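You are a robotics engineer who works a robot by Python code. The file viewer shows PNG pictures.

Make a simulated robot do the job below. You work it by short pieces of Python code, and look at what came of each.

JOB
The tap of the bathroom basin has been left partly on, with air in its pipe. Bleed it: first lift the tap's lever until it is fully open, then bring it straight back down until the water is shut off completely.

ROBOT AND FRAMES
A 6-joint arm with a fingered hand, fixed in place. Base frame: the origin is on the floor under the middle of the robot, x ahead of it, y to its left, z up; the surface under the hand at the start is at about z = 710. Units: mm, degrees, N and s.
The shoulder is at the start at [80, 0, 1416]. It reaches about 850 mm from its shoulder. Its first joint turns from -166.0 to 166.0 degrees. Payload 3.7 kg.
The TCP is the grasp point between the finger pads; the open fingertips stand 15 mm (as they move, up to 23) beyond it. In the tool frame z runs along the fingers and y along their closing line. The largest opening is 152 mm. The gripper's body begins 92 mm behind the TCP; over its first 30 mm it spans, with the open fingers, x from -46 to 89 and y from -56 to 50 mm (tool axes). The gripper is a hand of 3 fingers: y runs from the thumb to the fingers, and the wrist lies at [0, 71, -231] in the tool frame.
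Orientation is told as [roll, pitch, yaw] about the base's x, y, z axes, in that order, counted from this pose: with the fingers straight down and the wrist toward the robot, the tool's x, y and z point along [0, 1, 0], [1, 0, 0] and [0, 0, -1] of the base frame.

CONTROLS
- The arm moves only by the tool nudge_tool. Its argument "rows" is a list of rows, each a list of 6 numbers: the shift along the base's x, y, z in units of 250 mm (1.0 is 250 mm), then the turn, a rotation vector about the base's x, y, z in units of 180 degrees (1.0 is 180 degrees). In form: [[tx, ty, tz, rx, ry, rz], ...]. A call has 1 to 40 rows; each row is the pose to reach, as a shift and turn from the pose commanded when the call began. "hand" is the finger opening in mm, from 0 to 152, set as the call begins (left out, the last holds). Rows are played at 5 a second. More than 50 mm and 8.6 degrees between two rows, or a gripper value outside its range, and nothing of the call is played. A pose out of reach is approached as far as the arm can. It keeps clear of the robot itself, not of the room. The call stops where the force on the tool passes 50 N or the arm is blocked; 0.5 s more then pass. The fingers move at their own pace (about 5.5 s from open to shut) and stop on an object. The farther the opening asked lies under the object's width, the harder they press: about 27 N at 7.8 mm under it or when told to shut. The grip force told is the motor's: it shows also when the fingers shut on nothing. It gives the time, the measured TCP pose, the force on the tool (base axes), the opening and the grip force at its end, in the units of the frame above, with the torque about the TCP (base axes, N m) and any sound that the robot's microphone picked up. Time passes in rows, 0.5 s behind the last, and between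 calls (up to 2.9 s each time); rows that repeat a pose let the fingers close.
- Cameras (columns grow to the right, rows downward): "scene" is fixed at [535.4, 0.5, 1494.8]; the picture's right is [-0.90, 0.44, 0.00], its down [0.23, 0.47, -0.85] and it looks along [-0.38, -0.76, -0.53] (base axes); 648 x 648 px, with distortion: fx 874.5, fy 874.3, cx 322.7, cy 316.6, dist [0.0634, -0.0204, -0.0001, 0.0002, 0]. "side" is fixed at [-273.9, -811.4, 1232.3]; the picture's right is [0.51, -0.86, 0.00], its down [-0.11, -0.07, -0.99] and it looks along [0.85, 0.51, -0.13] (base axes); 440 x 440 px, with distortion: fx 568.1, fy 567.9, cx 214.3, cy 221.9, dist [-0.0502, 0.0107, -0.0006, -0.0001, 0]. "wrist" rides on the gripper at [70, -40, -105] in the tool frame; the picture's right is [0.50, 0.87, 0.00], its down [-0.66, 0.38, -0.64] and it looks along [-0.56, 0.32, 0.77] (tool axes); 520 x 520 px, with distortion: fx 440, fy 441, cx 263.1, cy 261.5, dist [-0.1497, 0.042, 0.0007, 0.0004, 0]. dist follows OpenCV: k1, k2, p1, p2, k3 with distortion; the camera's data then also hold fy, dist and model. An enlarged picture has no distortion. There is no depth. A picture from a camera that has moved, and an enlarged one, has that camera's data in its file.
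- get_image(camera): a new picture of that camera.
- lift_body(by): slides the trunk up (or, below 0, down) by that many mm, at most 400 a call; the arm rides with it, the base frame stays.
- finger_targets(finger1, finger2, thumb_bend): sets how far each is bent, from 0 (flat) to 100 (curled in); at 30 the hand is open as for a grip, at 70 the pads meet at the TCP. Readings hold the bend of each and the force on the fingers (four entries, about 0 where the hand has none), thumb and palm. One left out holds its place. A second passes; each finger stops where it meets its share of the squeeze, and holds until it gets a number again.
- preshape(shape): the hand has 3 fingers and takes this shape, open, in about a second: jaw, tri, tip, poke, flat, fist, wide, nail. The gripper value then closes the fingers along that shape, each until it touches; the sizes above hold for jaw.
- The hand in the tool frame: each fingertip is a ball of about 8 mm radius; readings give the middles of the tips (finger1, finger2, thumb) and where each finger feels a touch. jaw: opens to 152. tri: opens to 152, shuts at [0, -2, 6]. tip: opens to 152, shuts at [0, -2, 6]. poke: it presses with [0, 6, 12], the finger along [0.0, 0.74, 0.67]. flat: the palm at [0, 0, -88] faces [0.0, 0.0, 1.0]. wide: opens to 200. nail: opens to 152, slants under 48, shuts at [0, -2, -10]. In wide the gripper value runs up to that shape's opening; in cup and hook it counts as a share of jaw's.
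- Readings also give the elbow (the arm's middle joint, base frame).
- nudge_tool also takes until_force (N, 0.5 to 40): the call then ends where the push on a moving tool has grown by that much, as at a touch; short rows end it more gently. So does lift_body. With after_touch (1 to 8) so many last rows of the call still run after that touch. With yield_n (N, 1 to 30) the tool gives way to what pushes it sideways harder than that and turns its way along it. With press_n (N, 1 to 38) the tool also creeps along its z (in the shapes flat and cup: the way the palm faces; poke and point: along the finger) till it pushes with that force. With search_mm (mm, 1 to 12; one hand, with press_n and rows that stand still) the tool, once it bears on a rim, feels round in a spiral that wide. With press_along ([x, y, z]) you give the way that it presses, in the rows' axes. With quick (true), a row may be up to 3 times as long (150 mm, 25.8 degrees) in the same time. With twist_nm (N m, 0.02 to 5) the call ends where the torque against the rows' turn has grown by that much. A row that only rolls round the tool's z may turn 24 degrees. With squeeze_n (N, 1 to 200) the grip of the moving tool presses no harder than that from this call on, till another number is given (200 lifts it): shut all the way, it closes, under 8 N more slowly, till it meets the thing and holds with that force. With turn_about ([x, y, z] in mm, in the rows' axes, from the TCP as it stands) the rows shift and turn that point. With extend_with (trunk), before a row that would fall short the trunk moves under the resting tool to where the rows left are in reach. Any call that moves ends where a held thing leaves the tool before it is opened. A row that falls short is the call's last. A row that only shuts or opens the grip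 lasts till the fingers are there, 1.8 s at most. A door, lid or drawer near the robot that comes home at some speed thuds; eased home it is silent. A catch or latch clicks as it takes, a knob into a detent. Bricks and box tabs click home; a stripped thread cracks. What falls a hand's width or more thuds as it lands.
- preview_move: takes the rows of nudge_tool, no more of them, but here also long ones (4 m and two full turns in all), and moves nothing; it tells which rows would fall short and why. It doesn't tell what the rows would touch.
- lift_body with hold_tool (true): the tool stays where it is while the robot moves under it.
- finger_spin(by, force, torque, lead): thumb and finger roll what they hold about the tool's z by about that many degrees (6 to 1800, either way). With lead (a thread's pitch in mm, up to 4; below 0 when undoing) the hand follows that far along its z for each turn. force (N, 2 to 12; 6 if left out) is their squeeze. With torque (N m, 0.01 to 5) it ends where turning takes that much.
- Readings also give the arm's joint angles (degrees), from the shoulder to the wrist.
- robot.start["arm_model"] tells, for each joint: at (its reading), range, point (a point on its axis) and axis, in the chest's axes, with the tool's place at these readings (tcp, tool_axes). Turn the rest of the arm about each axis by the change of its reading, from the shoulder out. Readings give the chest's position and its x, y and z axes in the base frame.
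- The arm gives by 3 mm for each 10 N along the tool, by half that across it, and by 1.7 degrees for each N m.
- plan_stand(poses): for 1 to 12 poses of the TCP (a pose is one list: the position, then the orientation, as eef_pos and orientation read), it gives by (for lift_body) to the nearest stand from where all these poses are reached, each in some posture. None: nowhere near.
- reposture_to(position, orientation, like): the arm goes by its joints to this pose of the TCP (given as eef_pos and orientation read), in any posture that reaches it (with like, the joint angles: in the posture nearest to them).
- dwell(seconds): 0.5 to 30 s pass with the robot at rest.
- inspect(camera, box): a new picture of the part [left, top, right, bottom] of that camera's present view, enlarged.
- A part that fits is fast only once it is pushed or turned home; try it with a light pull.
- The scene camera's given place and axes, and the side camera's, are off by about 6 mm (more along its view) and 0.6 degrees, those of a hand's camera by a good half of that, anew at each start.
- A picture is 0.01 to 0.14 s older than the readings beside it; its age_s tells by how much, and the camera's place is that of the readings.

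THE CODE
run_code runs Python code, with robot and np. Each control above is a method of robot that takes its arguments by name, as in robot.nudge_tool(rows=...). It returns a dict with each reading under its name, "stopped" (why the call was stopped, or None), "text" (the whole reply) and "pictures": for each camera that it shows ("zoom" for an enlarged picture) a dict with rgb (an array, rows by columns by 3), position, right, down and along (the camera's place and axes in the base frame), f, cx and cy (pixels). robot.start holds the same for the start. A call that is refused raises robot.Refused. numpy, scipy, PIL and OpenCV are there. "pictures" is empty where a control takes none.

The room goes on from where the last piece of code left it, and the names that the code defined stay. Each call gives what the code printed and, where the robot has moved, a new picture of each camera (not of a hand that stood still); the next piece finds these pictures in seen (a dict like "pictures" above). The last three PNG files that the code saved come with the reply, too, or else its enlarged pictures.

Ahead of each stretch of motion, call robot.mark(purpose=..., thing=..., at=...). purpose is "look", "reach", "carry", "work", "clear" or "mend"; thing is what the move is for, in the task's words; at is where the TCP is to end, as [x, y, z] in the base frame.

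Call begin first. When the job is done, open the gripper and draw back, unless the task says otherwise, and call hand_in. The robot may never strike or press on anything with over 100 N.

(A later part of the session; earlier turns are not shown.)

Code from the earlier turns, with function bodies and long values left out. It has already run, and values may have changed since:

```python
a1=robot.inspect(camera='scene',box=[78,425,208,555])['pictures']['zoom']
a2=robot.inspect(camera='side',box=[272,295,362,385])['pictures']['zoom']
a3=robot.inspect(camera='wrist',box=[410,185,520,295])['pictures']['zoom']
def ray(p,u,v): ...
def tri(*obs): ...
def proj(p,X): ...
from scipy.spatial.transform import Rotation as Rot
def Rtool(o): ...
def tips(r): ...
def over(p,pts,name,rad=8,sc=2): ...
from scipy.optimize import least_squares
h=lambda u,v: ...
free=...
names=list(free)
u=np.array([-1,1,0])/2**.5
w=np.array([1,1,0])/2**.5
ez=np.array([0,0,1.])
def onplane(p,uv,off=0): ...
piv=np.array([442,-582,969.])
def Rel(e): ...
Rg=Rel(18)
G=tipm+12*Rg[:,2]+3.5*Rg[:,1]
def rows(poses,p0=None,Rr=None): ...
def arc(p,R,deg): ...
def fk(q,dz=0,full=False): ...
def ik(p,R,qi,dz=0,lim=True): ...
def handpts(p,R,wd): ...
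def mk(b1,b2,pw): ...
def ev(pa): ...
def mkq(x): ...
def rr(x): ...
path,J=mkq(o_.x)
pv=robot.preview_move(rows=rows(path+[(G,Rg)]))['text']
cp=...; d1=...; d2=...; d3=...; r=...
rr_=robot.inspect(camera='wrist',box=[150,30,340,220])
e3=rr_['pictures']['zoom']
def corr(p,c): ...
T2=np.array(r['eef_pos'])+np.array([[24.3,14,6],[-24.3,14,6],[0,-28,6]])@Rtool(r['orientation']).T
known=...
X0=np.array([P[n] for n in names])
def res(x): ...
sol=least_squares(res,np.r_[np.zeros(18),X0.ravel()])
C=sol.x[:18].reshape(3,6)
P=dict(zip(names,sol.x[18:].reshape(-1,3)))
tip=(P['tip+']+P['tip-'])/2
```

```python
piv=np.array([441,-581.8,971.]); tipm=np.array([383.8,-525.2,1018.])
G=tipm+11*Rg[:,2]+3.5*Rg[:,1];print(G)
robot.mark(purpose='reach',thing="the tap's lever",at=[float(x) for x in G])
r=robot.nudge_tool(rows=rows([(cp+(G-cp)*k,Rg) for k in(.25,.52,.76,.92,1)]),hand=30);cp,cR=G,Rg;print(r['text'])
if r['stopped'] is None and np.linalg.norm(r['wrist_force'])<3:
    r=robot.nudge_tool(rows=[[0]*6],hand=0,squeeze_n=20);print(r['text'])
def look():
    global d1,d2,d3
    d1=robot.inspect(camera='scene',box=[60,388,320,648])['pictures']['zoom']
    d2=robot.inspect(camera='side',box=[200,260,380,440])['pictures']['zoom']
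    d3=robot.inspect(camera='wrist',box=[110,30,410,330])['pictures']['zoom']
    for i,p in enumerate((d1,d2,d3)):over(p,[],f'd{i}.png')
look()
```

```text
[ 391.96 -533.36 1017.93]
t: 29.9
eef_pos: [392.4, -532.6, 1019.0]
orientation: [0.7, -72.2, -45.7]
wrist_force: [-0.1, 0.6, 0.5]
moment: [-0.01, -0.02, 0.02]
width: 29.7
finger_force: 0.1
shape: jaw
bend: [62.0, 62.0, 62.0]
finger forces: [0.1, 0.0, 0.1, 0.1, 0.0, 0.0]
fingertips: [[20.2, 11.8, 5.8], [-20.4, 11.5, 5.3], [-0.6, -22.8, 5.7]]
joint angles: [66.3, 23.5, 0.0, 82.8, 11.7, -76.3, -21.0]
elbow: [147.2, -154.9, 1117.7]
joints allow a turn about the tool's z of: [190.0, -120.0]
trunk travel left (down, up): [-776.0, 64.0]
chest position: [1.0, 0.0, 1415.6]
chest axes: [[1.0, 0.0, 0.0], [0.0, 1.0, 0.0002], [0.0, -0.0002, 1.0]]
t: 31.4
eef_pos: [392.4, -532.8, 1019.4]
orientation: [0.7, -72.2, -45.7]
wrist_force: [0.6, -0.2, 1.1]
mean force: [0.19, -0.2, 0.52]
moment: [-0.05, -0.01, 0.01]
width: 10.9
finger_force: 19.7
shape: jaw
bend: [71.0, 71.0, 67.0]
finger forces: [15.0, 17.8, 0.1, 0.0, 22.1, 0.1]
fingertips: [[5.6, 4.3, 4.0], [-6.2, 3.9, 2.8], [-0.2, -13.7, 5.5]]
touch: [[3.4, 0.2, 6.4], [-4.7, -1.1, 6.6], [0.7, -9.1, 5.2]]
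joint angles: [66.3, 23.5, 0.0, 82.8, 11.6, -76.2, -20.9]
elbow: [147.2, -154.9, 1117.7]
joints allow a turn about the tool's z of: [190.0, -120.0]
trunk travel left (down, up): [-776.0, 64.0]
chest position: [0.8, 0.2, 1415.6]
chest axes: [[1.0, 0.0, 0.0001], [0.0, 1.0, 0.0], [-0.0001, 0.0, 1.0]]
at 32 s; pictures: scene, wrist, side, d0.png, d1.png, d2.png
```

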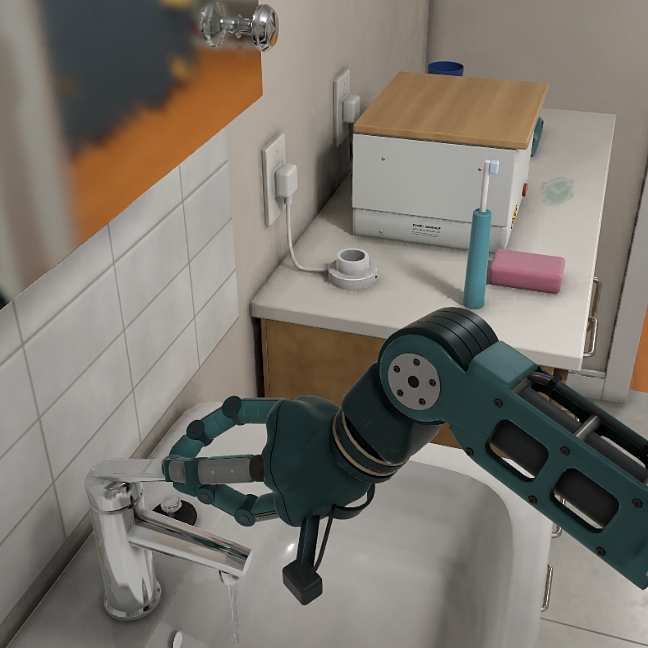

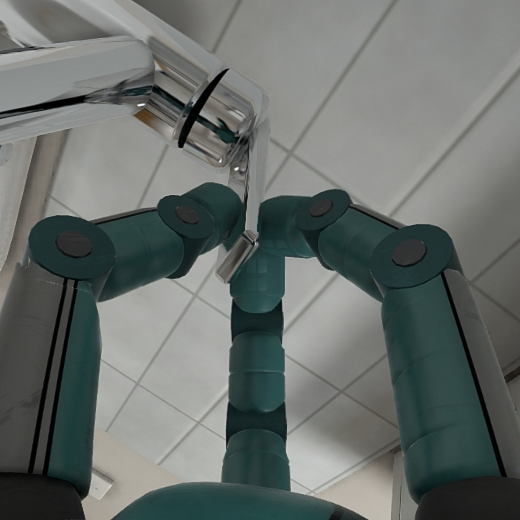

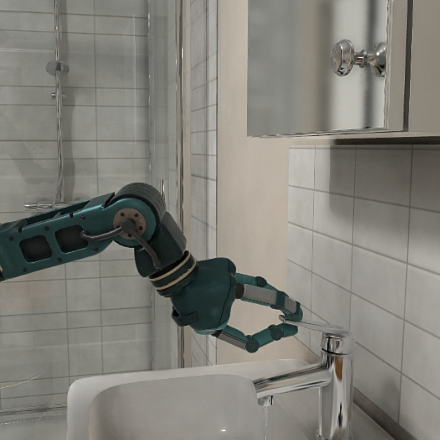

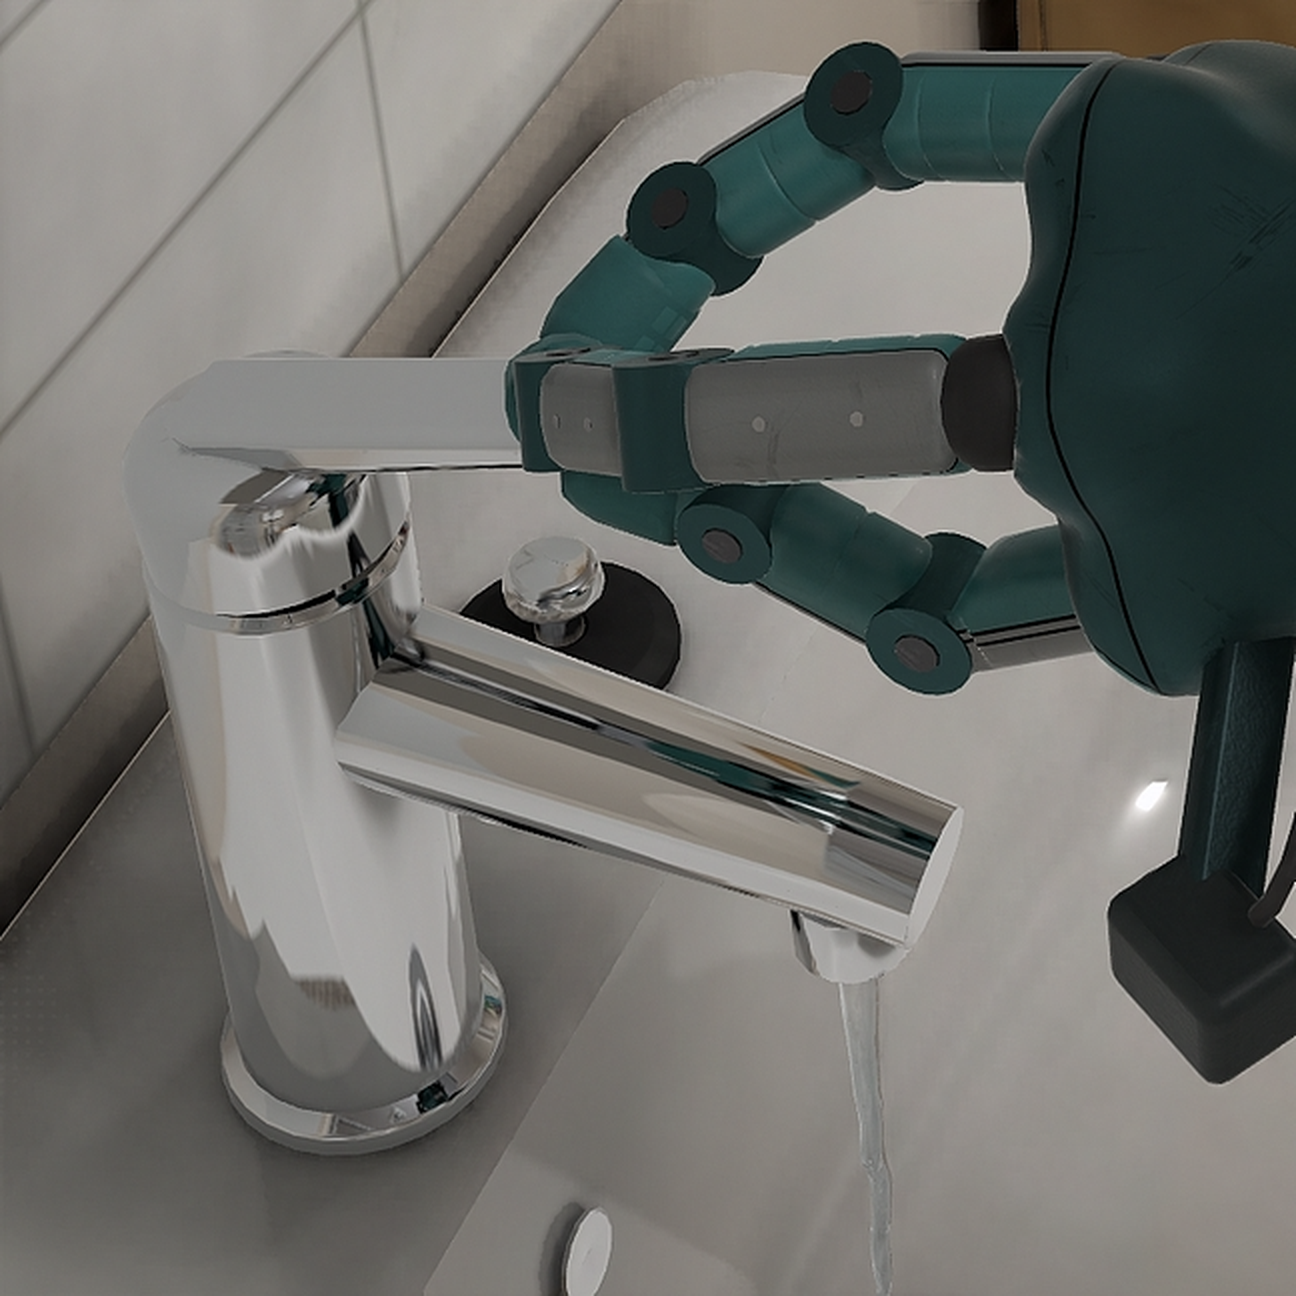

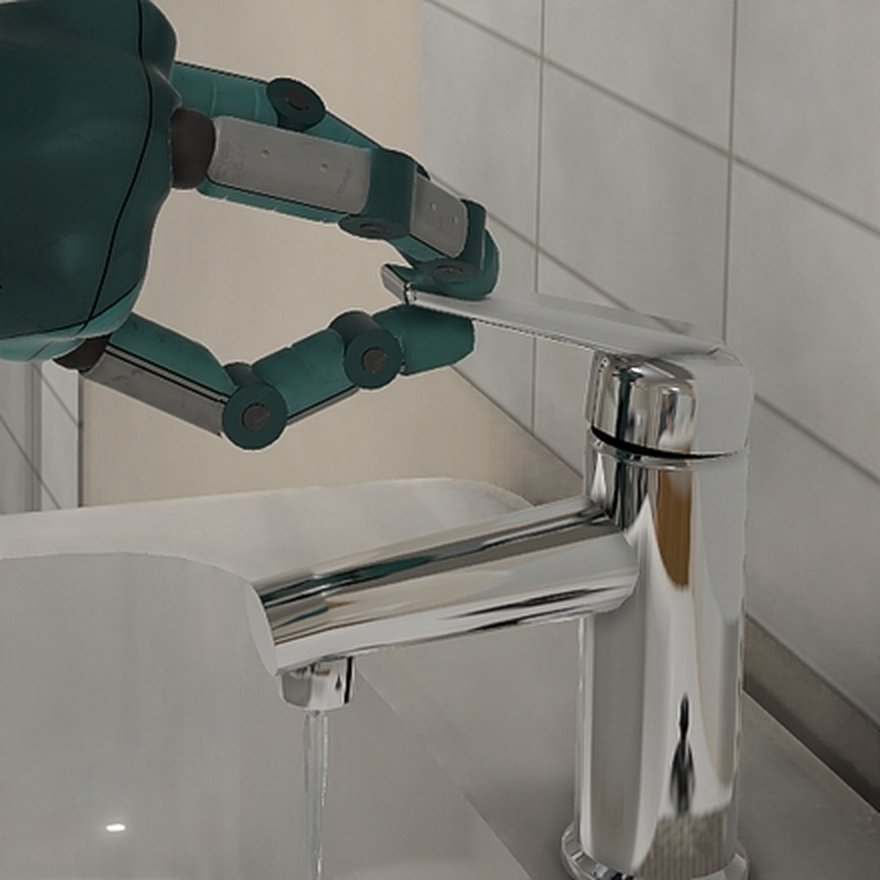

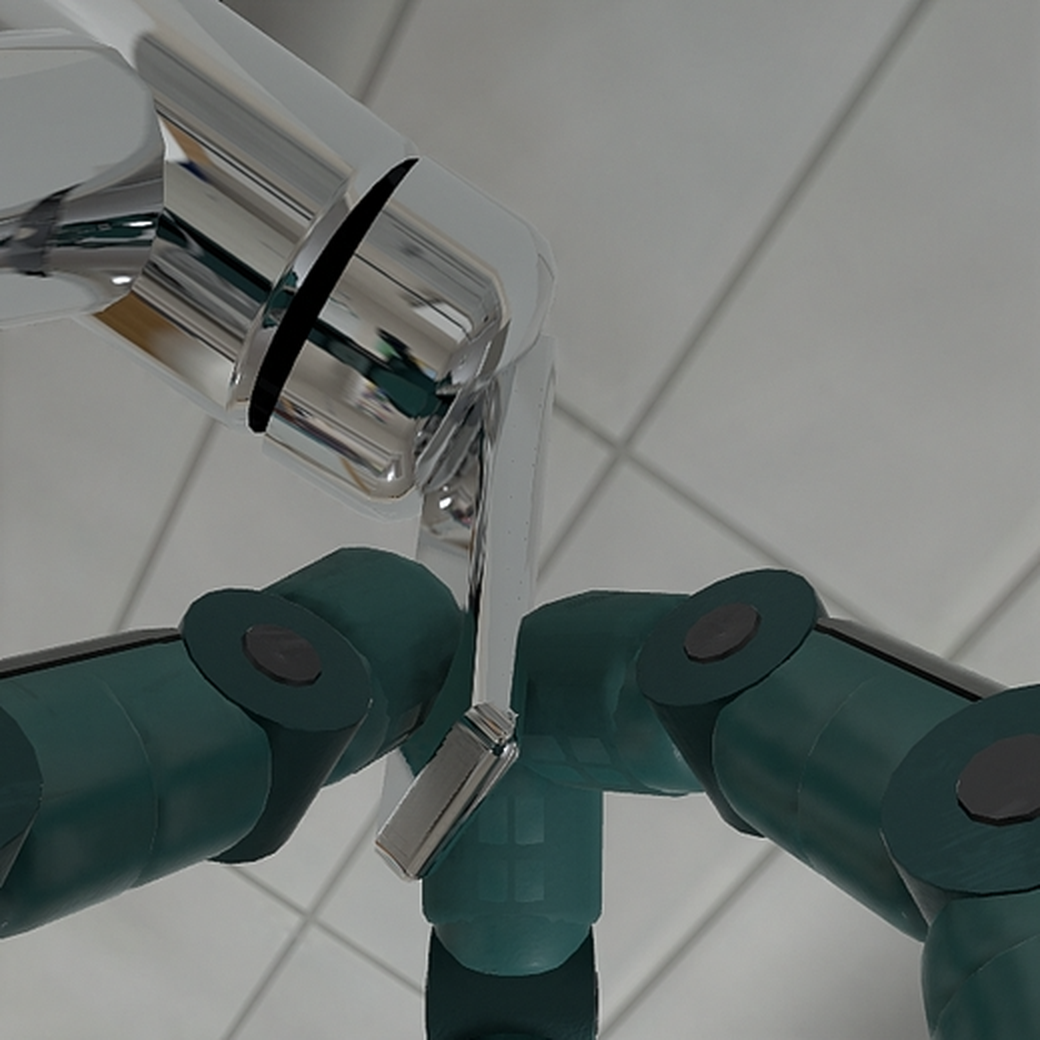

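```python
wd=lambda X:(1136-(X[0]-X[1]))/2**.5
Sc,Sd=corr(seen['scene'],C[0]),corr(seen['side'],C[1])
for n,a,b in(('corner',(262,95),(388,131)),('knob',(266,27),(342,58))):
    X,e=tri((Sc,*a),(Sd,*b));print(n,X,wd(X),(X-piv)@w,np.linalg.norm(e[0]))
for a in(0,10,20,27):
    p,R=arc(G,Rg,a);Wp=p+R@[0,71,-231];print(a,p,Wp,wd(Wp))
print(robot.preview_move(rows=rows([arc(G,Rg,a) for a in np.arange(1.5,28,1.5)]))['text'])
```

```text
corner [ 246.86 -685.7  1249.83] 143.84801739129543 -210.74568412372605 1.1763663701401843
knob [ 261.9  -636.72 1318.57] 167.8517743161368 -165.48143697795646 0.6154084352811636
0 [ 391.96 -533.36 1017.93] [ 252.13 -393.53 1156.84] 346.7239068333464
10 [ 398.47 -539.87 1029.19] [ 277.81 -419.21 1200.32] 310.4021128298046
20 [ 406.25 -547.65 1038.67] [ 308.45 -449.85 1236.84] 267.08101895115914
27 [ 412.34 -553.74 1044.11] [ 332.34 -473.74 1257.65] 233.28915356232983
every row is in reach
fingertips at the last pose, as now bent (base frame): [[421.0, -553.0, 1044.0], [412.0, -561.0, 1045.0], [408.0, -550.0, 1030.0]]
at 34 s; pictures: scene, wrist, side
```

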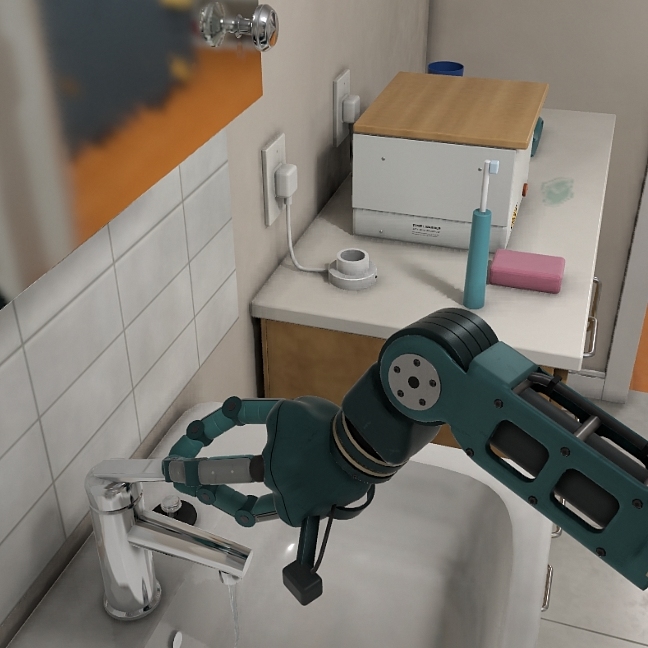

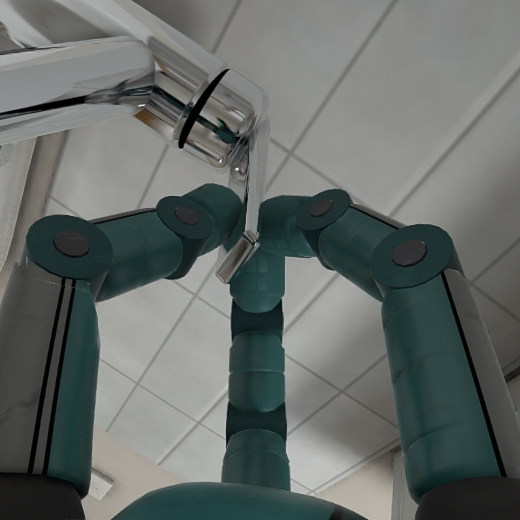

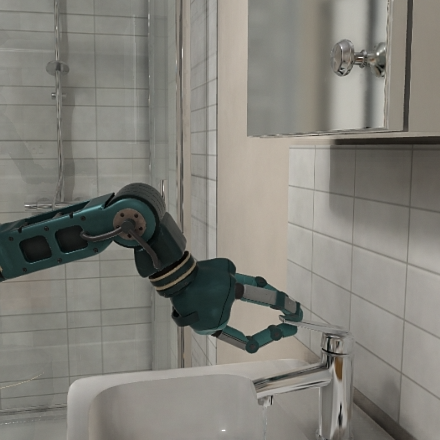

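```python
def ang(r):
    v=np.array(r['eef_pos'])-piv;g=np.array([392.4,-532.8,1019.4])-piv
    return np.degrees(np.arctan2(v[2],v@u)-np.arctan2(g[2],g@u))
def rep(r):
    v=np.array(r['eef_pos'])-piv;v-=w*(v@w);v/=np.linalg.norm(v);t=np.cross(np.cross(u,ez),v);F=np.array(r['wrist_force'])
    print(r['text']);print('angle',ang(r),'F tang',F@t,'rad',F@v,'side',F@w)
robot.mark(purpose='work',thing="the tap's lever",at=[float(x) for x in arc(G,Rg,22)[0]])
r=robot.nudge_tool(rows=rows([arc(G,Rg,a) for a in np.arange(1.5,28,1.5)]),until_force=11);rep(r)
look()
```

```text
t: 38.4
eef_pos: [403.8, -544.3, 1037.5]
orientation: [0.5, -48.6, -45.5]
wrist_force: [-2.2, 2.9, 0.0]
moment: [-0.04, -0.14, -0.01]
width: 11.7
finger_force: 19.6
shape: jaw
bend: [72.0, 72.0, 66.0]
finger forces: [0.0, 0.0, 0.0, 0.0, 21.3, 0.1]
fingertips: [[5.6, 2.9, 3.3], [-5.1, 2.9, 1.5], [-0.1, -15.2, 5.8]]
touch: [-, -, [-0.1, -10.8, 6.1]]
joint angles: [62.8, 42.4, 0.0, 67.4, 3.0, -101.8, -16.8]
elbow: [197.2, -226.3, 1186.8]
joints allow a turn about the tool's z of: [190.0, -150.0]
trunk travel left (down, up): [-776.0, 64.0]
chest position: [-0.8, 0.7, 1415.7]
chest axes: [[1.0, 0.0001, 0.0004], [-0.0001, 1.0, -0.0008], [-0.0004, 0.0008, 1.0]]
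stopped in row 17: the force on the tool changed by as much as was asked; the commanded pose now lies on the row's line, as far along as the tool got
angle 16.49752776223341 F tang -2.8238399789405455 rad 2.2429729765061945 side 0.49497474683058296
at 39 s; pictures: scene, wrist, side, d0.png, d1.png, d2.png
```

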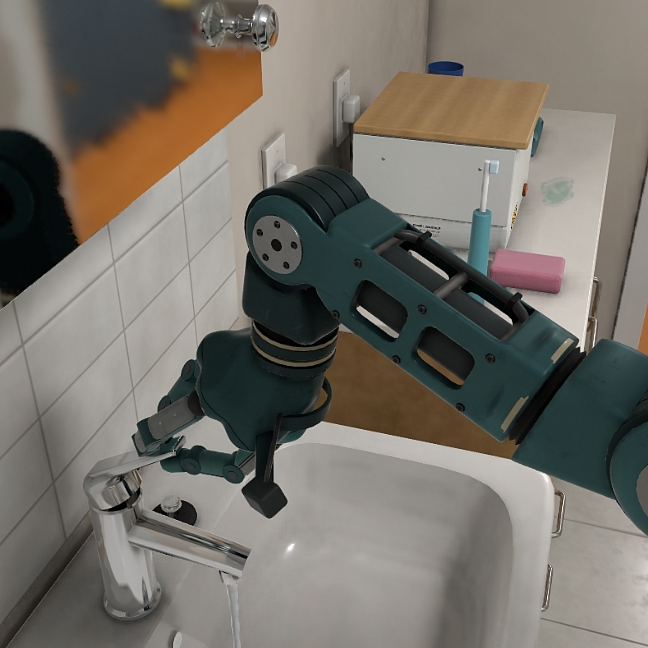

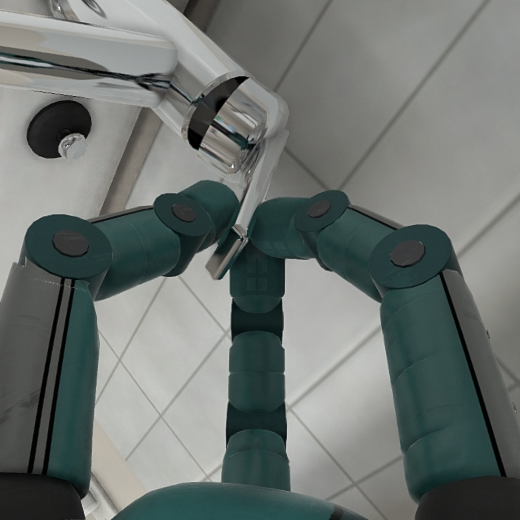

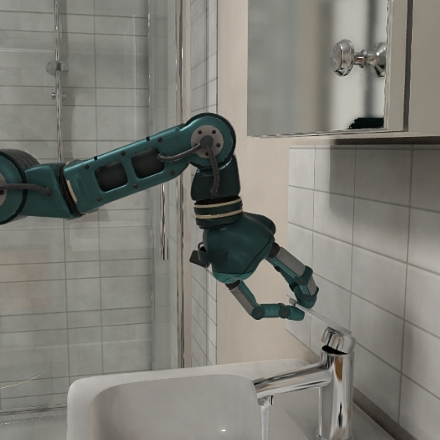

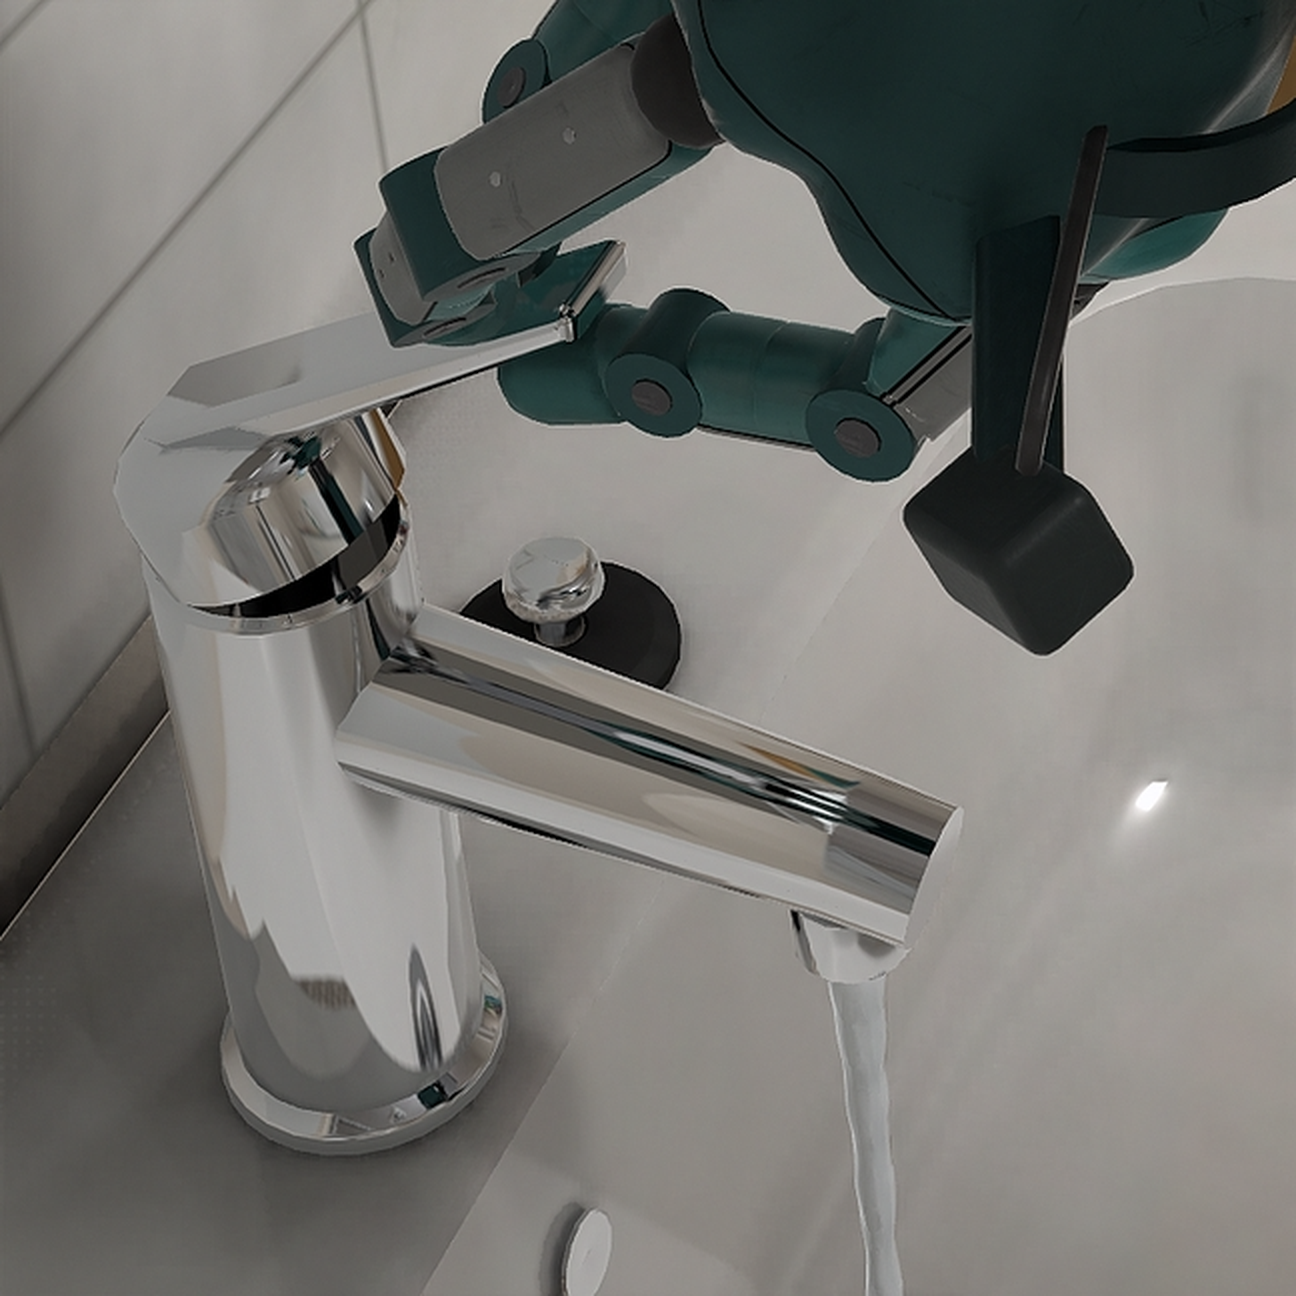

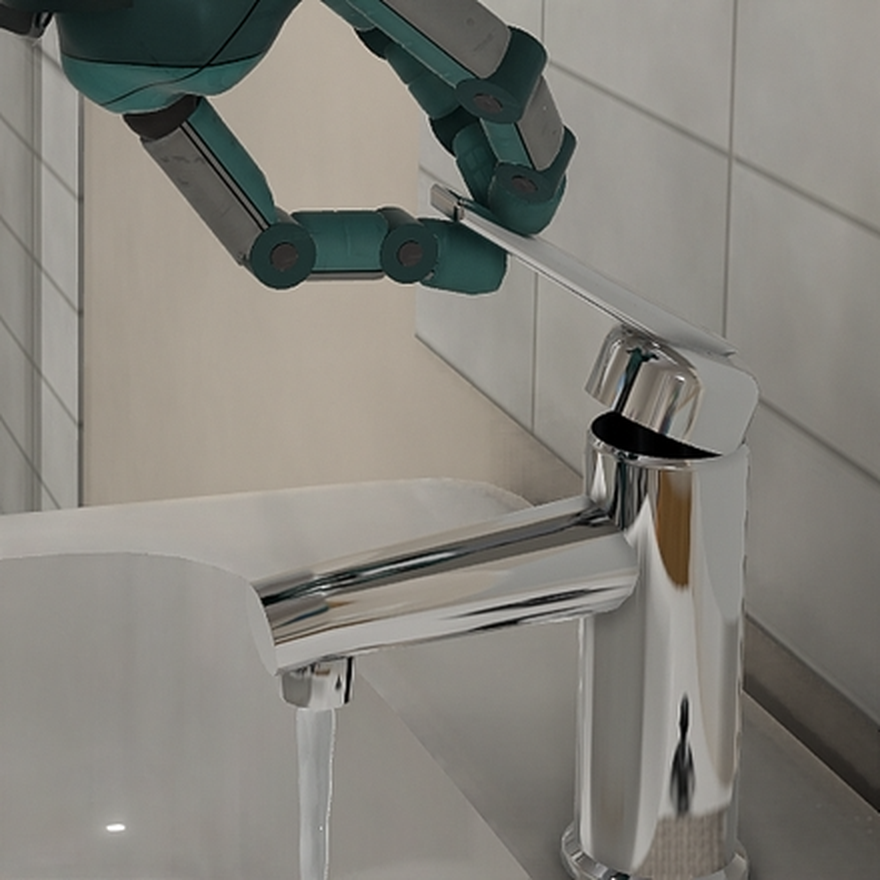

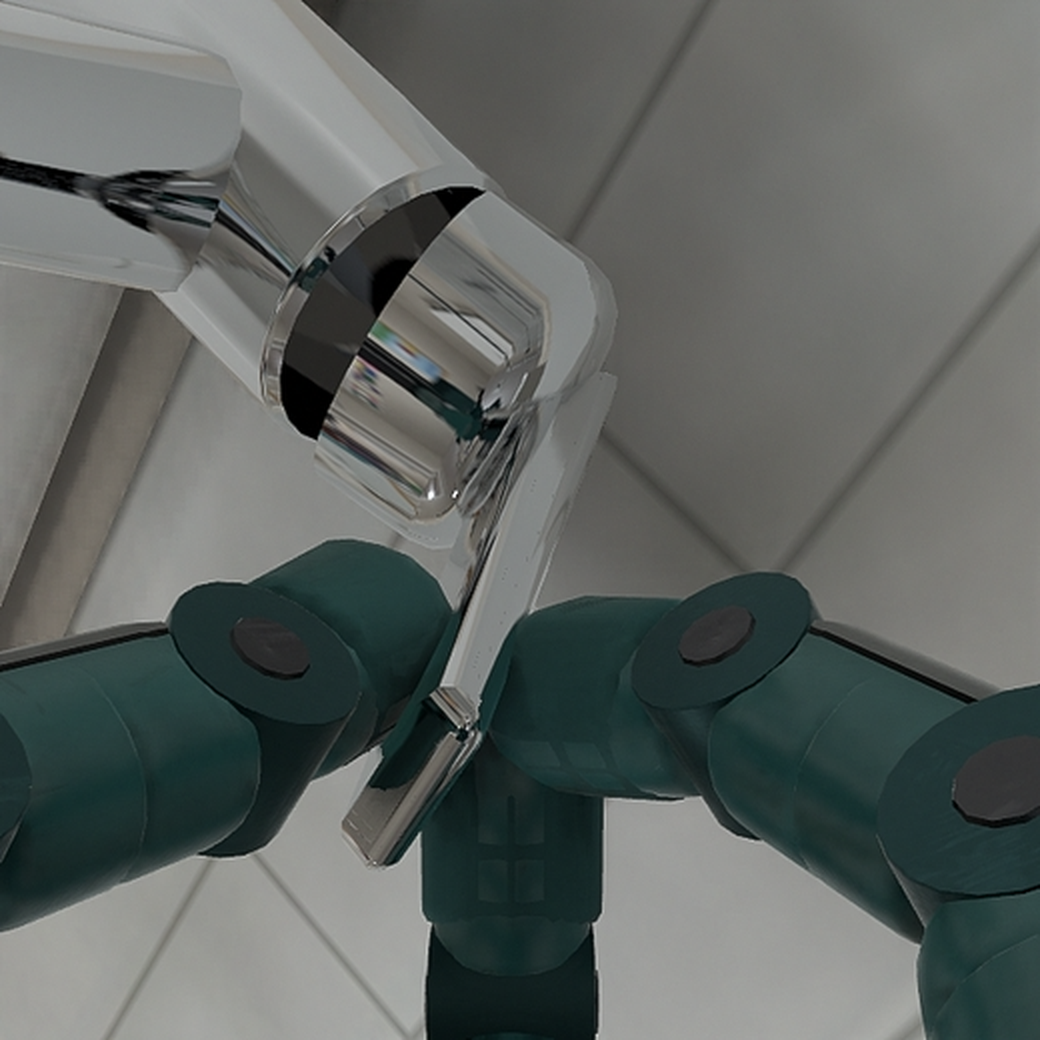

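```python
def side_zoom(name='sz.png'):
    x=robot.inspect(camera='side',box=[272,285,362,375]);p=x['pictures']['zoom'];over(p,[],name,sc=3);return corr(p,C[1])
def onpl(p,uv,off):
    o,d=ray(p,*uv);X=o+d*((tip+off*w-o)@w)/(d@w);return np.array([(X-piv)@u,(X-piv)[2]])
A2=corr(a2,C[1]);D2=corr(d2,C[1])
t0_,r0_=onpl(A2,h(126,225),-10),onpl(A2,h(755,348),-10)
t1_,r1_=onpl(D2,h(459,204),-10),onpl(D2,h(736,351),-10)
for t_,r_ in((t0_,r0_),(t1_,r1_)):print(t_,r_,np.linalg.norm(t_),np.degrees(np.arctan2(t_[1],t_[0])),np.degrees(np.arctan2(*(t_-r_)[::-1])))
sz=side_zoom()
x=robot.get_image(camera='wrist');print(x['text'],x['pictures']['wrist']['position'],d3['position'],x.keys())
```

```text
[80.85 49.22] [-10.57  24.95] 94.6564736976777 31.33171537558513 14.867297450629133
[67.87 69.27] [-13.71  22.45] 96.97543174889495 45.58244825875805 29.8500540724442
taken [ 379.2 -421.2 1077.6] [ 379.2 -421.2 1077.6] dict_keys(['stopped', 'text', 'taken', 'pictures'])
at 42 s; pictures: sz.png
```

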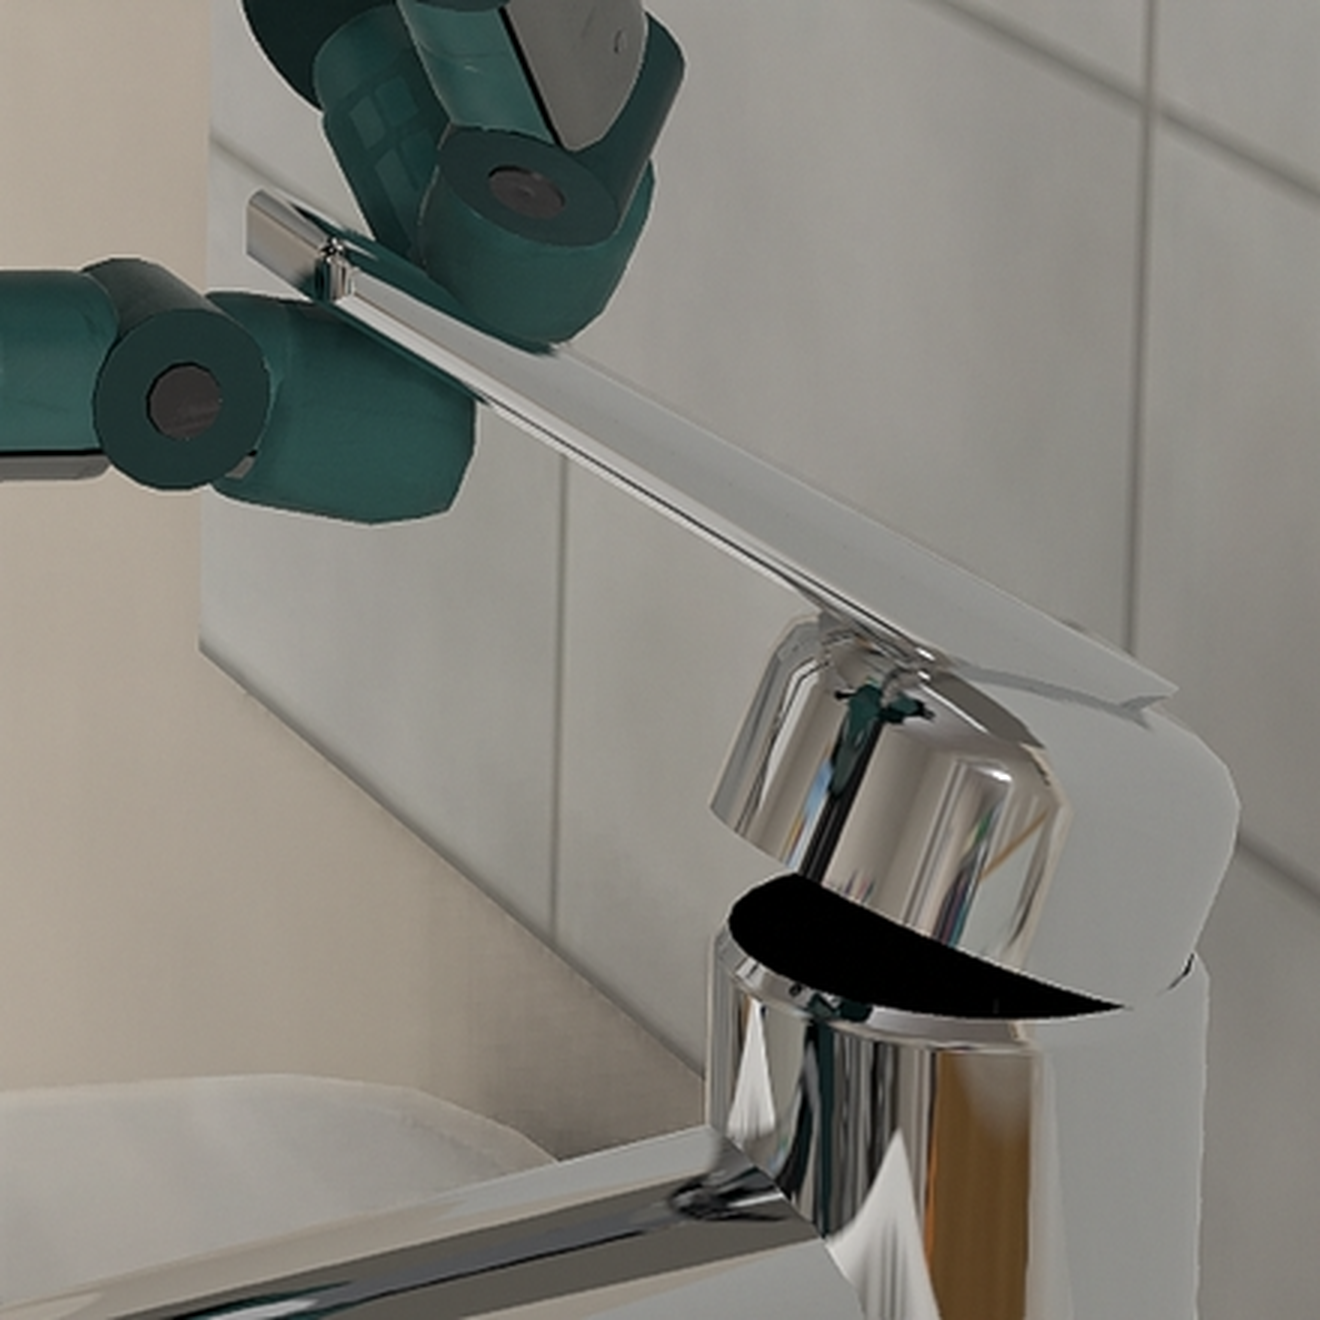

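```python
piv=piv-1*u+10.5*ez
cp=np.array(r['eef_pos']);cR=Rtool(r['orientation'])
robot.mark(purpose='work',thing="the tap's lever",at=[float(x) for x in arc(cp,cR,4)[0]])
r=robot.nudge_tool(rows=rows([(arc(cp,cR,a)[0],cR) for a in (1,2,3,4)]),until_force=14);rep(r)
sz2=side_zoom()
print(np.abs(sz2['rgb'].astype(int)-sz['rgb']).mean())
```

```text
t: 42.9
eef_pos: [403.9, -544.4, 1037.6]
orientation: [0.4, -47.7, -45.5]
wrist_force: [-3.2, 6.1, -3.6]
moment: [-0.02, -0.05, -0.01]
width: 11.7
finger_force: 19.6
shape: jaw
bend: [72.0, 72.0, 66.0]
finger forces: [0.0, 0.1, 0.0, 0.0, 22.2, 0.0]
fingertips: [[5.6, 2.9, 3.3], [-5.1, 2.9, 1.5], [-0.3, -16.1, 7.6]]
touch: [-, -, [0.1, -11.5, 6.1]]
joint angles: [62.7, 43.1, 0.0, 66.6, 2.7, -102.4, -16.8]
elbow: [198.5, -230.3, 1188.9]
joints allow a turn about the tool's z of: [190.0, -150.0]
trunk travel left (down, up): [-776.0, 64.0]
chest position: [-0.4, 0.4, 1415.6]
chest axes: [[1.0, 0.0, 0.0001], [0.0, 1.0, -0.0005], [-0.0001, 0.0005, 1.0]]
angle 17.835406393010608 F tang -7.240225248939758 rad 1.9452861857873778 side 2.0506096654409873
1.7674500688705235
at 43 s; pictures: scene, wrist, side, sz.png
```

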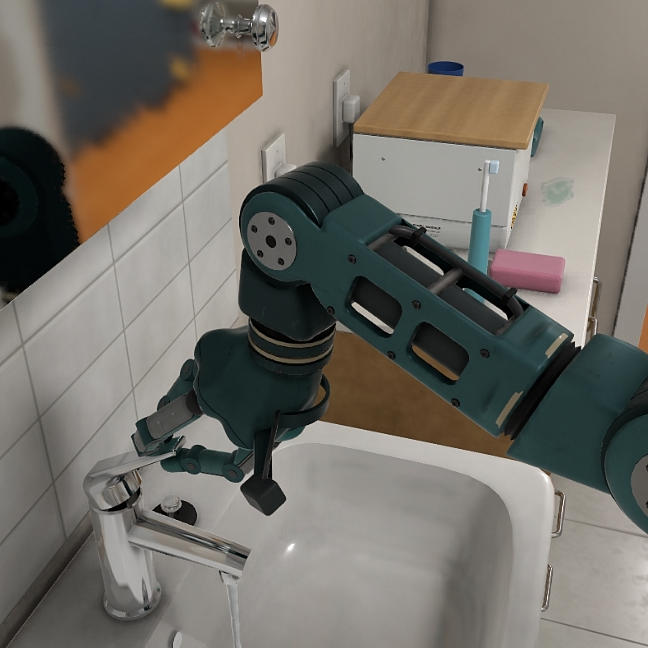

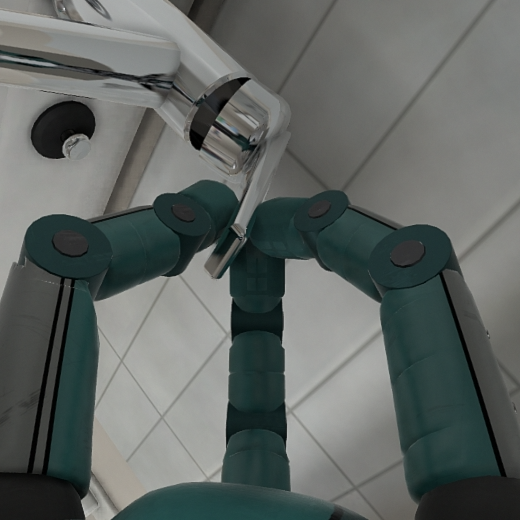

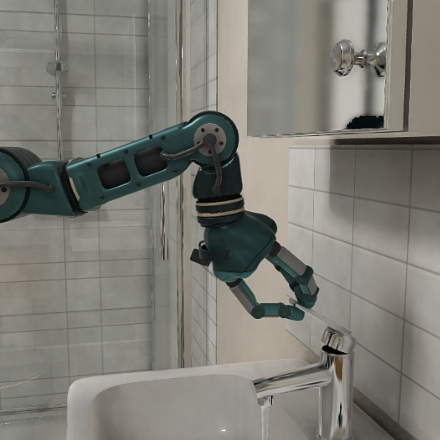

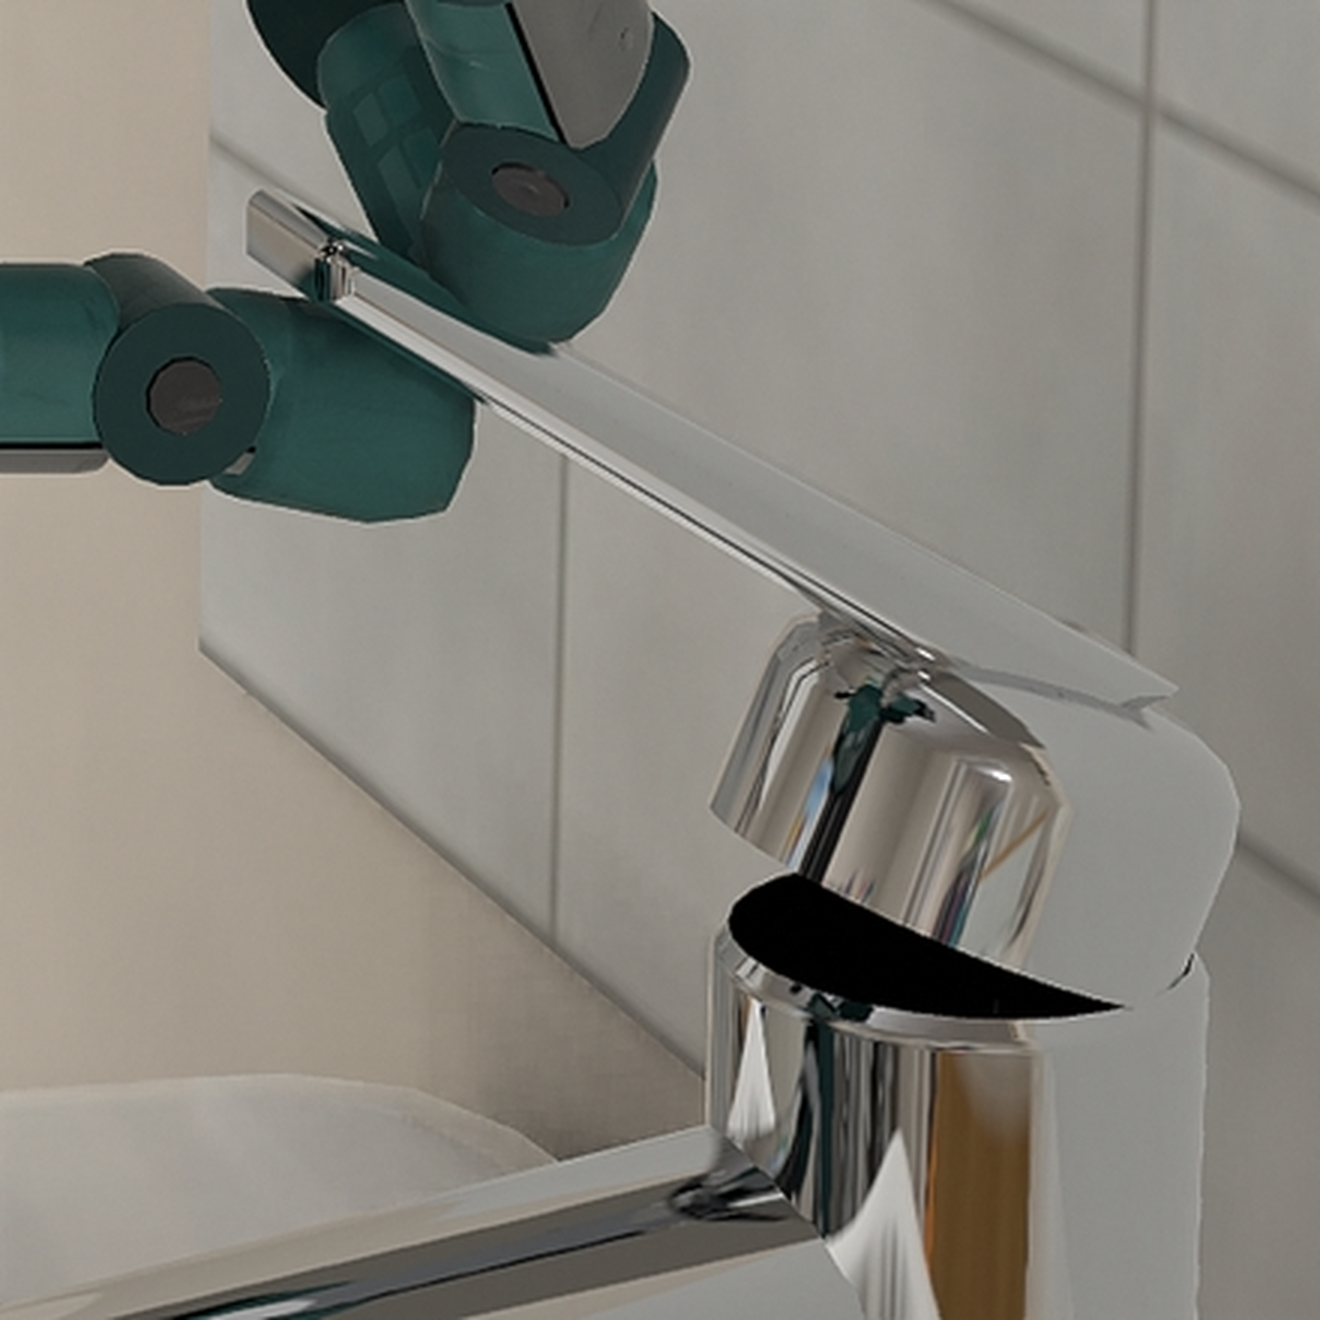

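```python
p_top,R_top=cp.copy(),cR.copy()
cp=arc(p_top,cR,4)[0]
tg=arc(p_top,cR,.5)[0]-p_top;tg/=np.linalg.norm(tg)
r=robot.nudge_tool(rows=rows([(cp+tg*k,cR) for k in (2,4,6,8,10)]),until_force=12);rep(r)
if r['stopped'] is None: cp=cp+tg*10
sz3=side_zoom()
```

```text
t: 47.5
eef_pos: [404.2, -544.5, 1037.7]
orientation: [0.4, -47.2, -45.6]
wrist_force: [-2.2, 2.2, 0.4]
moment: [-0.02, -0.09, -0.02]
width: 11.0
finger_force: 19.9
shape: jaw
bend: [72.0, 72.0, 66.0]
finger forces: [0.0, 0.0, 0.0, 0.1, 21.5, 0.0]
fingertips: [[5.6, 2.9, 3.3], [-5.1, 2.9, 1.5], [-0.3, -16.1, 7.6]]
touch: [-, -, [0.3, -10.5, 5.7]]
joint angles: [62.5, 43.5, 0.0, 65.9, 2.3, -102.7, -16.6]
elbow: [199.4, -230.4, 1193.9]
joints allow a turn about the tool's z of: [190.0, -150.0]
trunk travel left (down, up): [-776.0, 64.0]
chest position: [-0.9, 0.3, 1415.8]
chest axes: [[1.0, 0.0001, 0.0006], [-0.0001, 1.0, -0.0005], [-0.0006, 0.0005, 1.0]]
stopped in row 5: the force on the tool changed by as much as was asked; the commanded pose now lies on the row's line, as far along as the tool got
angle 18.037544708118737 F tang -1.9800186285289143 rad 2.433007651175491 side -5.202828724532305e-17
at 48 s; pictures: scene, wrist, side, sz.png
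```

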